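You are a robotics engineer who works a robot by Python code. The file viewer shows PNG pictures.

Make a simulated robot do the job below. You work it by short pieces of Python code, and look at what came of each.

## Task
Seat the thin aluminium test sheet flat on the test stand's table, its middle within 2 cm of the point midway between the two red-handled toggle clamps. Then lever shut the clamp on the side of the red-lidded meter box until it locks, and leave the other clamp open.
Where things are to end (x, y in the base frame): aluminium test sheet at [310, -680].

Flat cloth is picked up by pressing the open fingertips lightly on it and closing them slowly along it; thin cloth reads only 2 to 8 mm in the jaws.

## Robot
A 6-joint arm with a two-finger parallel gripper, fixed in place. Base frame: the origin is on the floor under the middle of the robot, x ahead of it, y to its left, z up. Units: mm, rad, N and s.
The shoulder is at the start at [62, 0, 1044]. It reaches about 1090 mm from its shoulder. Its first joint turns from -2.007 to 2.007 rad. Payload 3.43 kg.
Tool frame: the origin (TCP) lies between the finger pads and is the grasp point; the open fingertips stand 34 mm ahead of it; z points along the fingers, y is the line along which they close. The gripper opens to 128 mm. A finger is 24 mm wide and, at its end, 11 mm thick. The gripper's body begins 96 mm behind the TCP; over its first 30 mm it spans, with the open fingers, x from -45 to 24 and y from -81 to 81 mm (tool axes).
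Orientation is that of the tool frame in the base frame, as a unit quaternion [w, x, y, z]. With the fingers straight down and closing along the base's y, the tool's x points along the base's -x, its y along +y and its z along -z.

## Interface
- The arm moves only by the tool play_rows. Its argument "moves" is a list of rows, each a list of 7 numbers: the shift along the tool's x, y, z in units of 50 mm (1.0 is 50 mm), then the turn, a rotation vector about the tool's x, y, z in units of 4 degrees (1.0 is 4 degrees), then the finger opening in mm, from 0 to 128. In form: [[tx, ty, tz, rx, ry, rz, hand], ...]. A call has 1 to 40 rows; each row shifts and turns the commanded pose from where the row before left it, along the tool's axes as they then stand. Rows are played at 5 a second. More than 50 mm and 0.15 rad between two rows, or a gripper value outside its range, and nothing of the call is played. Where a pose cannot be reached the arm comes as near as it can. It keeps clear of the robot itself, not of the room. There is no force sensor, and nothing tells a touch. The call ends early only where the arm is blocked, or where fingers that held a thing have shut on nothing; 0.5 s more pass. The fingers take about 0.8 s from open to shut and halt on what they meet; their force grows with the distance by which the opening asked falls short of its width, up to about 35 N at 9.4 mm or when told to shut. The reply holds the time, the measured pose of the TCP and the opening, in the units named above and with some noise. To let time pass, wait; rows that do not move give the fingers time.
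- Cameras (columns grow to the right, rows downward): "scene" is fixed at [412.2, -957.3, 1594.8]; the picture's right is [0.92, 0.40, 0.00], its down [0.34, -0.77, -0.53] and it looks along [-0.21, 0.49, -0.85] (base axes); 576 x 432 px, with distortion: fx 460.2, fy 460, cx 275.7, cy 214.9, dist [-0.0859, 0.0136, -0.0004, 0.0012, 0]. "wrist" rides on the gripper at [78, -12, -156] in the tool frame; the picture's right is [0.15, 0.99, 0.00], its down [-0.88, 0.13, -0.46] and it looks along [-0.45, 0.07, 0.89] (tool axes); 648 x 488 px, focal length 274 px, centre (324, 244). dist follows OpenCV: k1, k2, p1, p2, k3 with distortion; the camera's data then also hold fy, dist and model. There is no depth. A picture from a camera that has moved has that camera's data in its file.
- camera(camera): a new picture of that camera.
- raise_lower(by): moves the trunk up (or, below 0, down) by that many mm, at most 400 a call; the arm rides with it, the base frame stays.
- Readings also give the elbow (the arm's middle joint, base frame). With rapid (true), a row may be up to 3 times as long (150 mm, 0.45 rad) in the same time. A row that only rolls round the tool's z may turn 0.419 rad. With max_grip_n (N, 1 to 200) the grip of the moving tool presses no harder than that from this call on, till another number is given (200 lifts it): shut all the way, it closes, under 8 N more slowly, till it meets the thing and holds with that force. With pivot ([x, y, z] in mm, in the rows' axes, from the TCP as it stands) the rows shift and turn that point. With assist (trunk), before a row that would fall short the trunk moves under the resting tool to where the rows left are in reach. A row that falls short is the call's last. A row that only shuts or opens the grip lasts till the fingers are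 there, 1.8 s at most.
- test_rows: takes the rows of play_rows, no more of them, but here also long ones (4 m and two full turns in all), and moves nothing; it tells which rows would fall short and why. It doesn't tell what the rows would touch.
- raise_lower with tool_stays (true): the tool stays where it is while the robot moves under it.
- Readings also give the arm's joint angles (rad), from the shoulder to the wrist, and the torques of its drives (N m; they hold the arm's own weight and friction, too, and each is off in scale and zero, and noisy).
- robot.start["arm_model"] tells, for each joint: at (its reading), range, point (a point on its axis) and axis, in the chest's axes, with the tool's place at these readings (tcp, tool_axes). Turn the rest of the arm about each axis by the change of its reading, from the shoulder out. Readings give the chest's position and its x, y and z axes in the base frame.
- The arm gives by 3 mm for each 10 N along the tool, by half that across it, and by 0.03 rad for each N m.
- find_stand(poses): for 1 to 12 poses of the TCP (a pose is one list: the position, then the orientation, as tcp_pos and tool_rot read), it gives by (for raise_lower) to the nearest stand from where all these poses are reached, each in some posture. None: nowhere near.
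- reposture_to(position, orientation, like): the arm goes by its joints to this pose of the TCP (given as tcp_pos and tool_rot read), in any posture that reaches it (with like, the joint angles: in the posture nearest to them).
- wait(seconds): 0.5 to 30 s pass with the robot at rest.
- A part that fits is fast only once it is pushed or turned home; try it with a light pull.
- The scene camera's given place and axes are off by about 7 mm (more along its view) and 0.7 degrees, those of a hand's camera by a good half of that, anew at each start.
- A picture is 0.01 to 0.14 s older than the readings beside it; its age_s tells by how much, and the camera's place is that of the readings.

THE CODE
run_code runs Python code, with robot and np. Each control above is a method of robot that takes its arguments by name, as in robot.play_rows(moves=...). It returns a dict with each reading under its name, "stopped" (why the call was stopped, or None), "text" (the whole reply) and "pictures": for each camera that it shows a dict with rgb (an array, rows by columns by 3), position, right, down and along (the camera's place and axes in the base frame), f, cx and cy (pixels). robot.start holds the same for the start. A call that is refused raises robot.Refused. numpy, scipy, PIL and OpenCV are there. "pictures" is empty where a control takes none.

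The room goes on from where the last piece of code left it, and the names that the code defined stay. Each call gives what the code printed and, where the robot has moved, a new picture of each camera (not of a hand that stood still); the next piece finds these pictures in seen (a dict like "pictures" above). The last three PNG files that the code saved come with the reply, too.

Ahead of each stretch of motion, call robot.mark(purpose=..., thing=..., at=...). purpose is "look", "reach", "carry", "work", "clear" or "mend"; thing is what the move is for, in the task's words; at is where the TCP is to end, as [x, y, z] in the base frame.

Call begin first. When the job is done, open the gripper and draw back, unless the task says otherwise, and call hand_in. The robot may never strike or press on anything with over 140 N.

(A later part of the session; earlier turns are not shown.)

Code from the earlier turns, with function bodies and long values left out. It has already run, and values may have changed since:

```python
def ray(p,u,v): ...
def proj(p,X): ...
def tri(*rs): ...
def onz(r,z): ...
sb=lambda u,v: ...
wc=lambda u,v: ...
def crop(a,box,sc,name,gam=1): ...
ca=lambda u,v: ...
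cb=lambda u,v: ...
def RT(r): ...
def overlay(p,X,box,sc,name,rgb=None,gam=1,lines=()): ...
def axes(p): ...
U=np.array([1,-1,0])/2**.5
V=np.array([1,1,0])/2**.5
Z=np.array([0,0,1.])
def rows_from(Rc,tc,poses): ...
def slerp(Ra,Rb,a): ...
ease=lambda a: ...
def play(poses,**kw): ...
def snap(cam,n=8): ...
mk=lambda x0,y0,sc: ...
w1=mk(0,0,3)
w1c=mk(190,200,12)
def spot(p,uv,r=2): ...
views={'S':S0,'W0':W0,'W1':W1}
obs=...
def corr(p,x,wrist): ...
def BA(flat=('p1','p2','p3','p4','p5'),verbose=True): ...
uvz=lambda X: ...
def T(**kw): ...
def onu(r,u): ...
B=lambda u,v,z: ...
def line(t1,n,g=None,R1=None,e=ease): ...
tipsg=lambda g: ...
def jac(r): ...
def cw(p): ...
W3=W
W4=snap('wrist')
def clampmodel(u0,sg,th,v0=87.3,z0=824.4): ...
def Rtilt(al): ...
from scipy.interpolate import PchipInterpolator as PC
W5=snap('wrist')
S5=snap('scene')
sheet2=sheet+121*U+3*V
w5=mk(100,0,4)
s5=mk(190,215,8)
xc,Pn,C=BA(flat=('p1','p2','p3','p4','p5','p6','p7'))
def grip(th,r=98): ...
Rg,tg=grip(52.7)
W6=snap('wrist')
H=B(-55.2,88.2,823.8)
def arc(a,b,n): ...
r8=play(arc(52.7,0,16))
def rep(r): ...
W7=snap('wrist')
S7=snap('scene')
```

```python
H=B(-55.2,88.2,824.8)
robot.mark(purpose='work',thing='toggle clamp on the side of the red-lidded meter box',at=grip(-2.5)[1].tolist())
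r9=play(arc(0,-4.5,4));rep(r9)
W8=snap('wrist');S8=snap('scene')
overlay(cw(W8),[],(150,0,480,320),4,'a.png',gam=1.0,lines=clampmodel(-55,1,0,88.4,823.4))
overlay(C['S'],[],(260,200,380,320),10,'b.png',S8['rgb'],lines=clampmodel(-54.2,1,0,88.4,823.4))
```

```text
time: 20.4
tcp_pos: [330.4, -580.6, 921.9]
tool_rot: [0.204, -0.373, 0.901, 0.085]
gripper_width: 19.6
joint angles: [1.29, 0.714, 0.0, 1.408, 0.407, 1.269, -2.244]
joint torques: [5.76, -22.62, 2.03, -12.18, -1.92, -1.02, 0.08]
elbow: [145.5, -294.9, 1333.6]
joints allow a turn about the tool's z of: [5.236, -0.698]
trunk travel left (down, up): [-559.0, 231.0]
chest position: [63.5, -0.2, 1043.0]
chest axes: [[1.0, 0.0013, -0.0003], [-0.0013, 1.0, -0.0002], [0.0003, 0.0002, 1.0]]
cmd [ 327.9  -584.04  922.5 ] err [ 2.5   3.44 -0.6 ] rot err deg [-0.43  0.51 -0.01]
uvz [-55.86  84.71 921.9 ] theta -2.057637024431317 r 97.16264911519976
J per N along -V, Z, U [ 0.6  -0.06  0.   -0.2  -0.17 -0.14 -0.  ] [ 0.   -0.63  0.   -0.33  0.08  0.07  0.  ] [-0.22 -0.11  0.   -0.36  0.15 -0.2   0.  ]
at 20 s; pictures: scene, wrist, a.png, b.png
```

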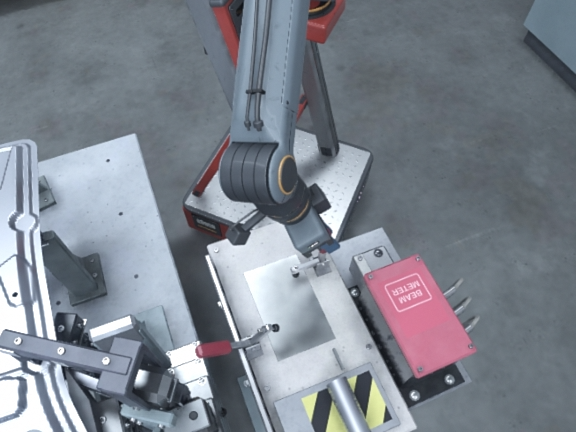

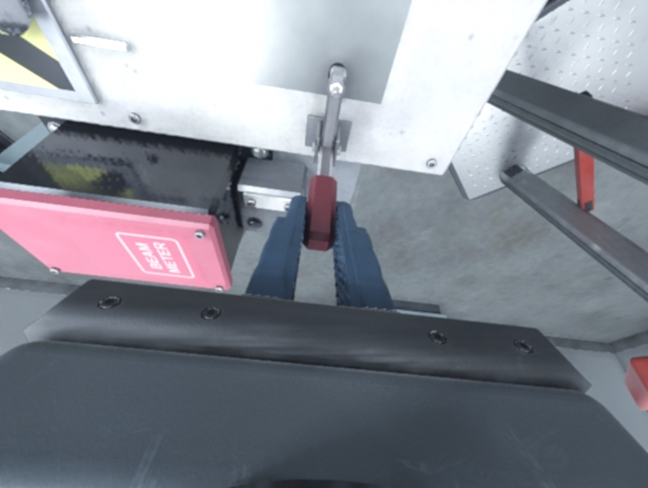

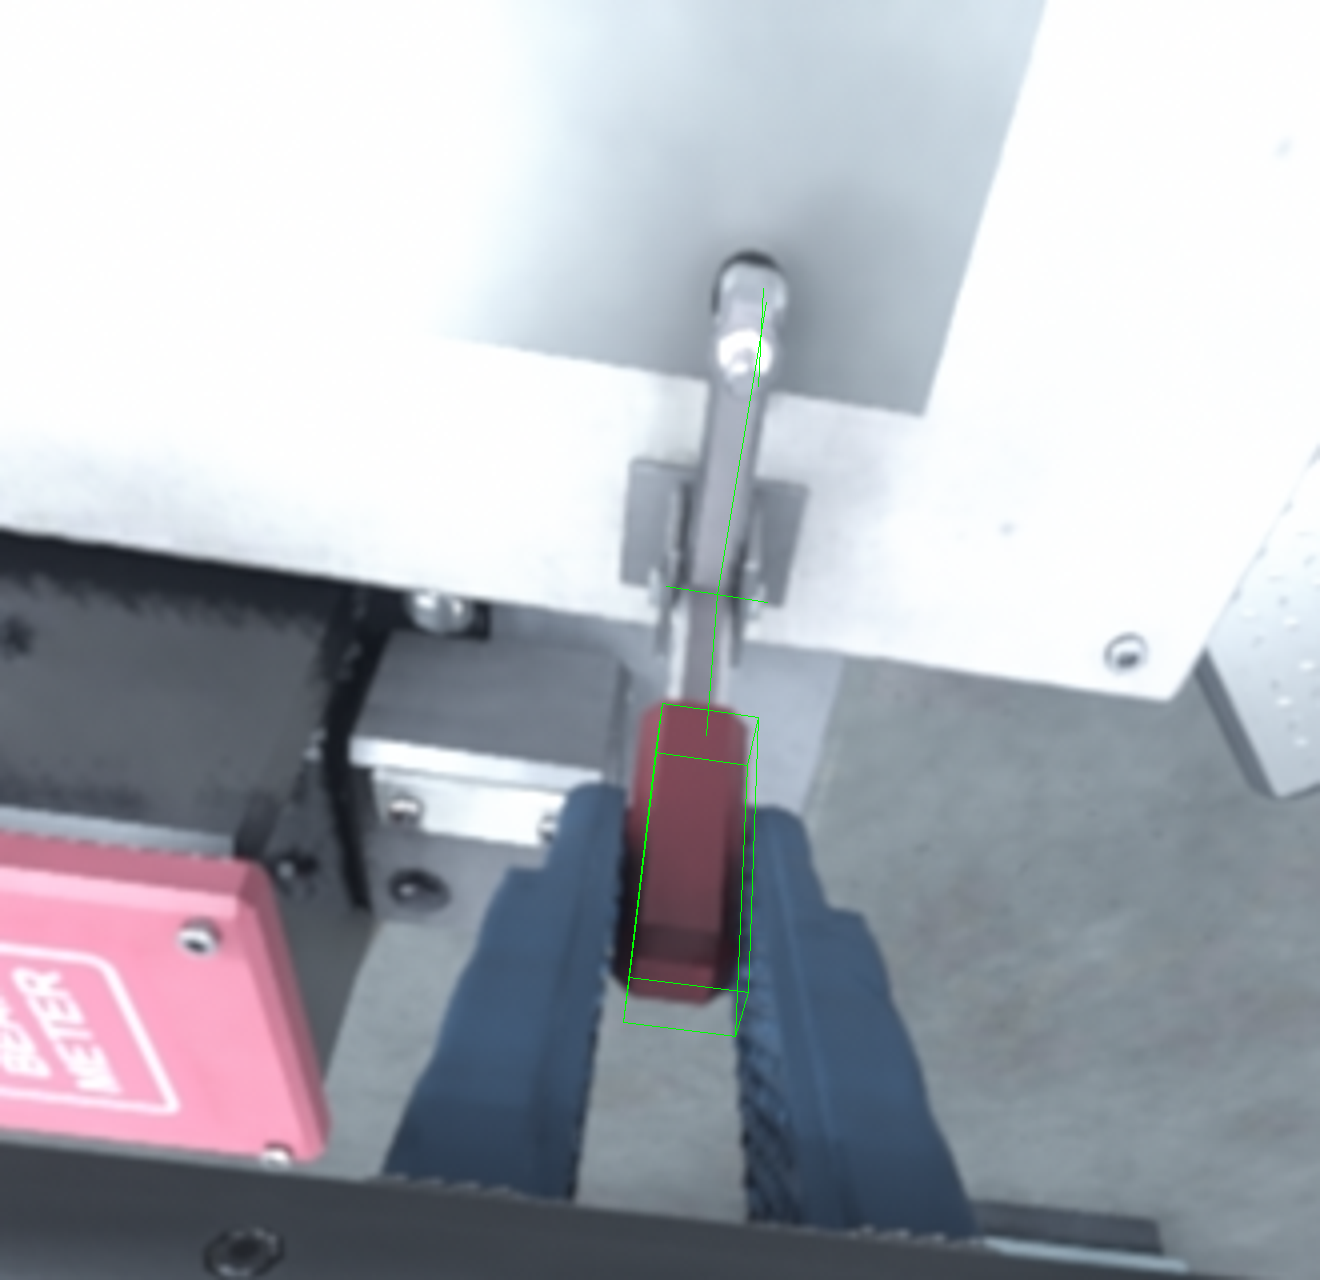

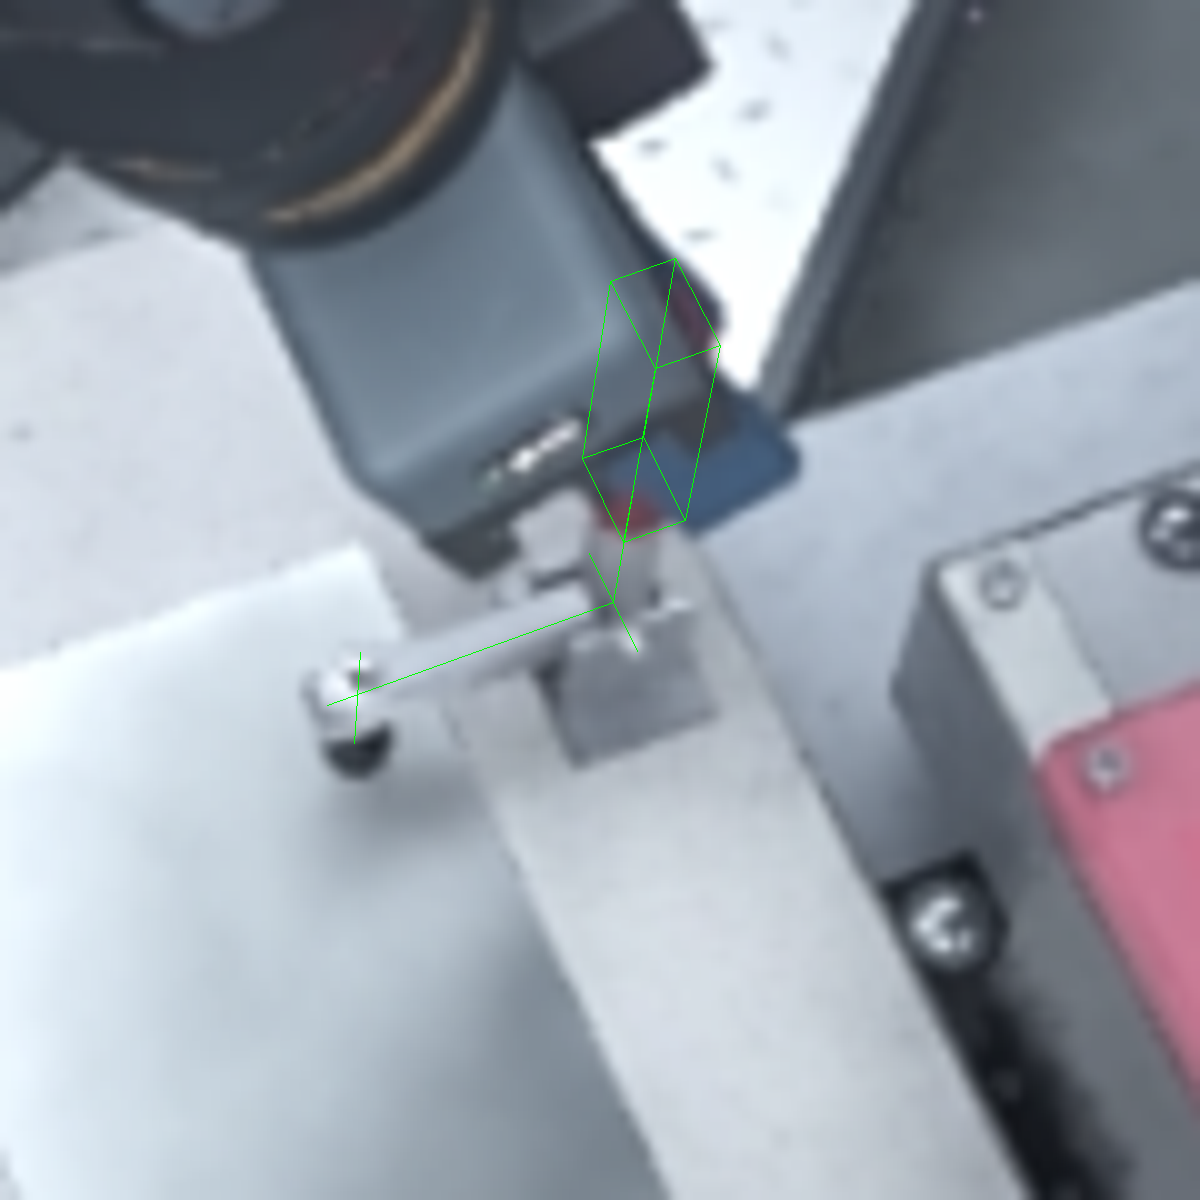

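```python
Rr=Rtilt(-25.4);tr=B(-55.4,84.6,922.5);end=B(-90,30,1050)
robot.mark(purpose='clear',thing='toggle clamp on the side of the red-lidded meter box',at=end.tolist())
path=PC([0,.5,1],np.array([[-55.4,84.6,922.5,-25.4],[-57,58,990,-18],[-90,30,1050,0]]))
poses=[(Rr,tr,0),(Rr,tr,60)]
for a in np.linspace(0,1,10)[1:]:
    p=path(ease(a));poses.append((Rtilt(p[3]),B(*p[:3]),60))
r10=play(poses)
W9=snap('wrist');S9=snap('scene')
overlay(cw(W9),[B(0,0,801)],(130,40,460,320),4,'a.png',gam=1.5,lines=[sheet2])
overlay(C['S'],[B(0,0,801)],(190,215,385,375),8,'b.png',S9['rgb'],lines=[sheet2]+clampmodel(-54.2,1,-2,88.4,823.4))
```

```text
time: 23.7
tcp_pos: [266.6, -596.0, 1050.0]
tool_rot: [0.0, -0.381, 0.925, 0.001]
gripper_width: 59.9
joint angles: [1.239, 0.454, 0.0, 1.457, 0.0, 1.23, -2.021]
joint torques: [-1.28, -19.03, 2.18, -11.1, -0.3, -0.2, 0.14]
elbow: [133.0, -209.7, 1401.7]
joints allow a turn about the tool's z of: [4.887, -0.873]
trunk travel left (down, up): [-559.0, 231.0]
chest position: [63.1, -0.6, 1043.0]
chest axes: [[1.0, 0.0, 0.0], [0.0, 1.0, 0.0001], [0.0, -0.0001, 1.0]]
cmd [ 267.57 -595.15 1050.  ] err [-0.97 -0.85  0.  ] rot err deg [ 0.11  0.04 -0.23]
at 24 s; pictures: scene, wrist, a.png, b.png
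```

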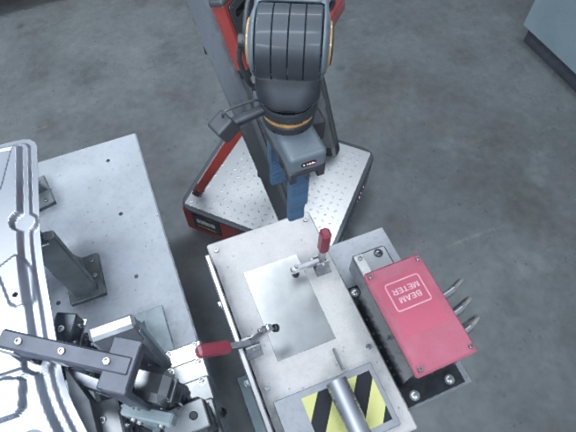

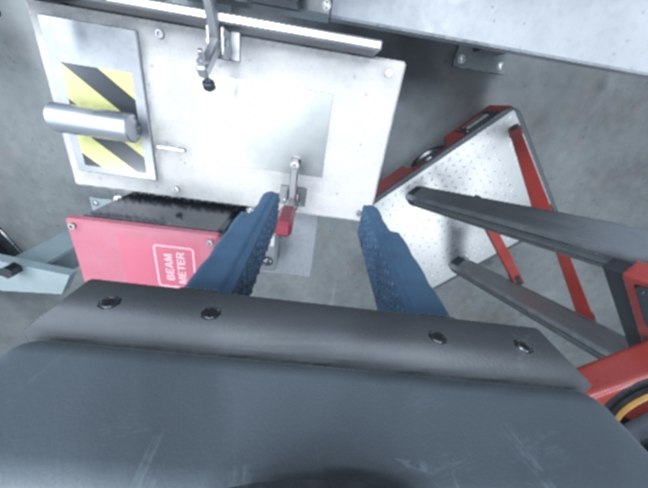

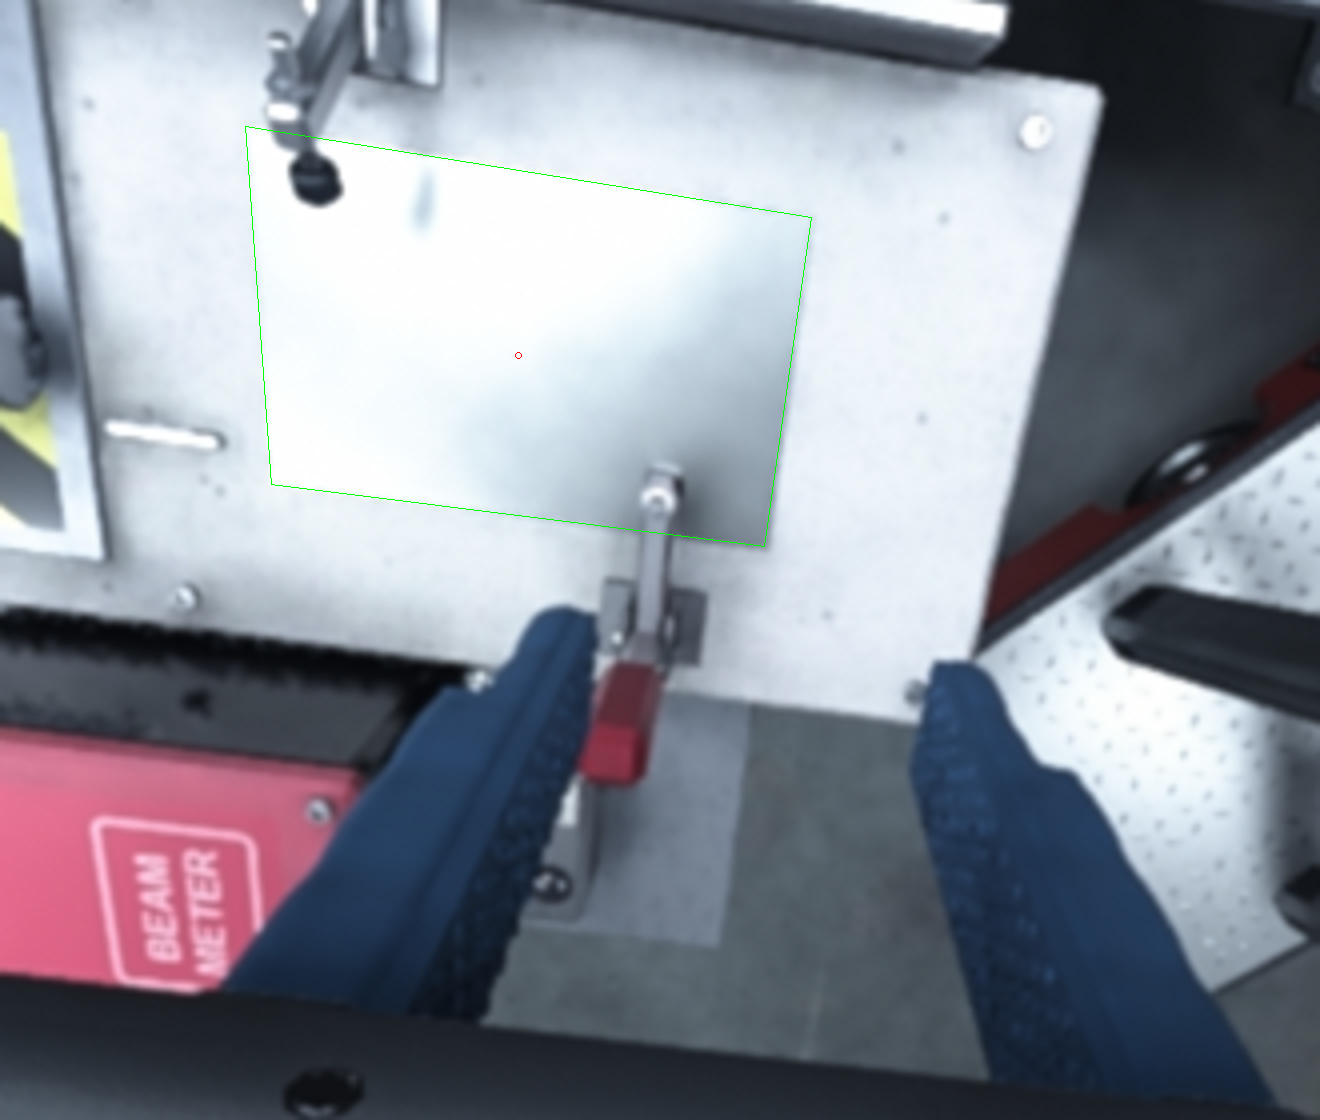

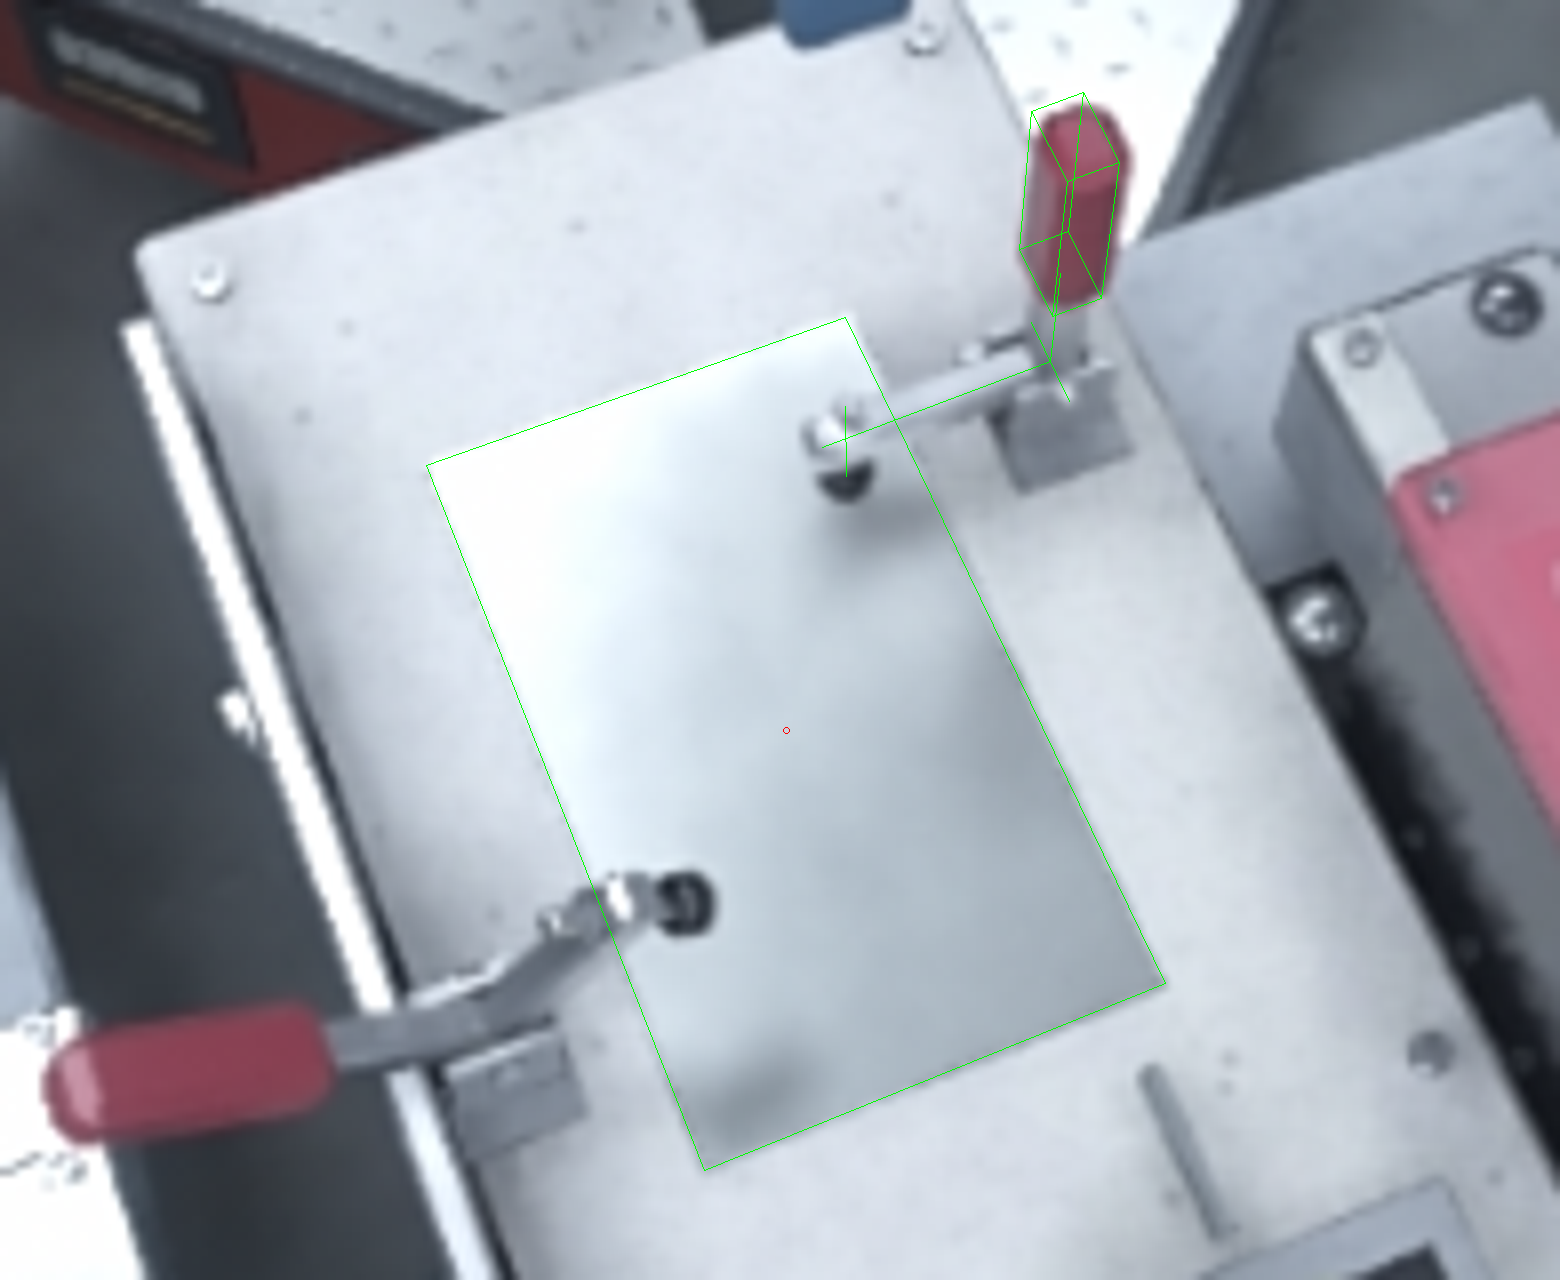

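Request:
hand_in()

```text
Handed in.
```

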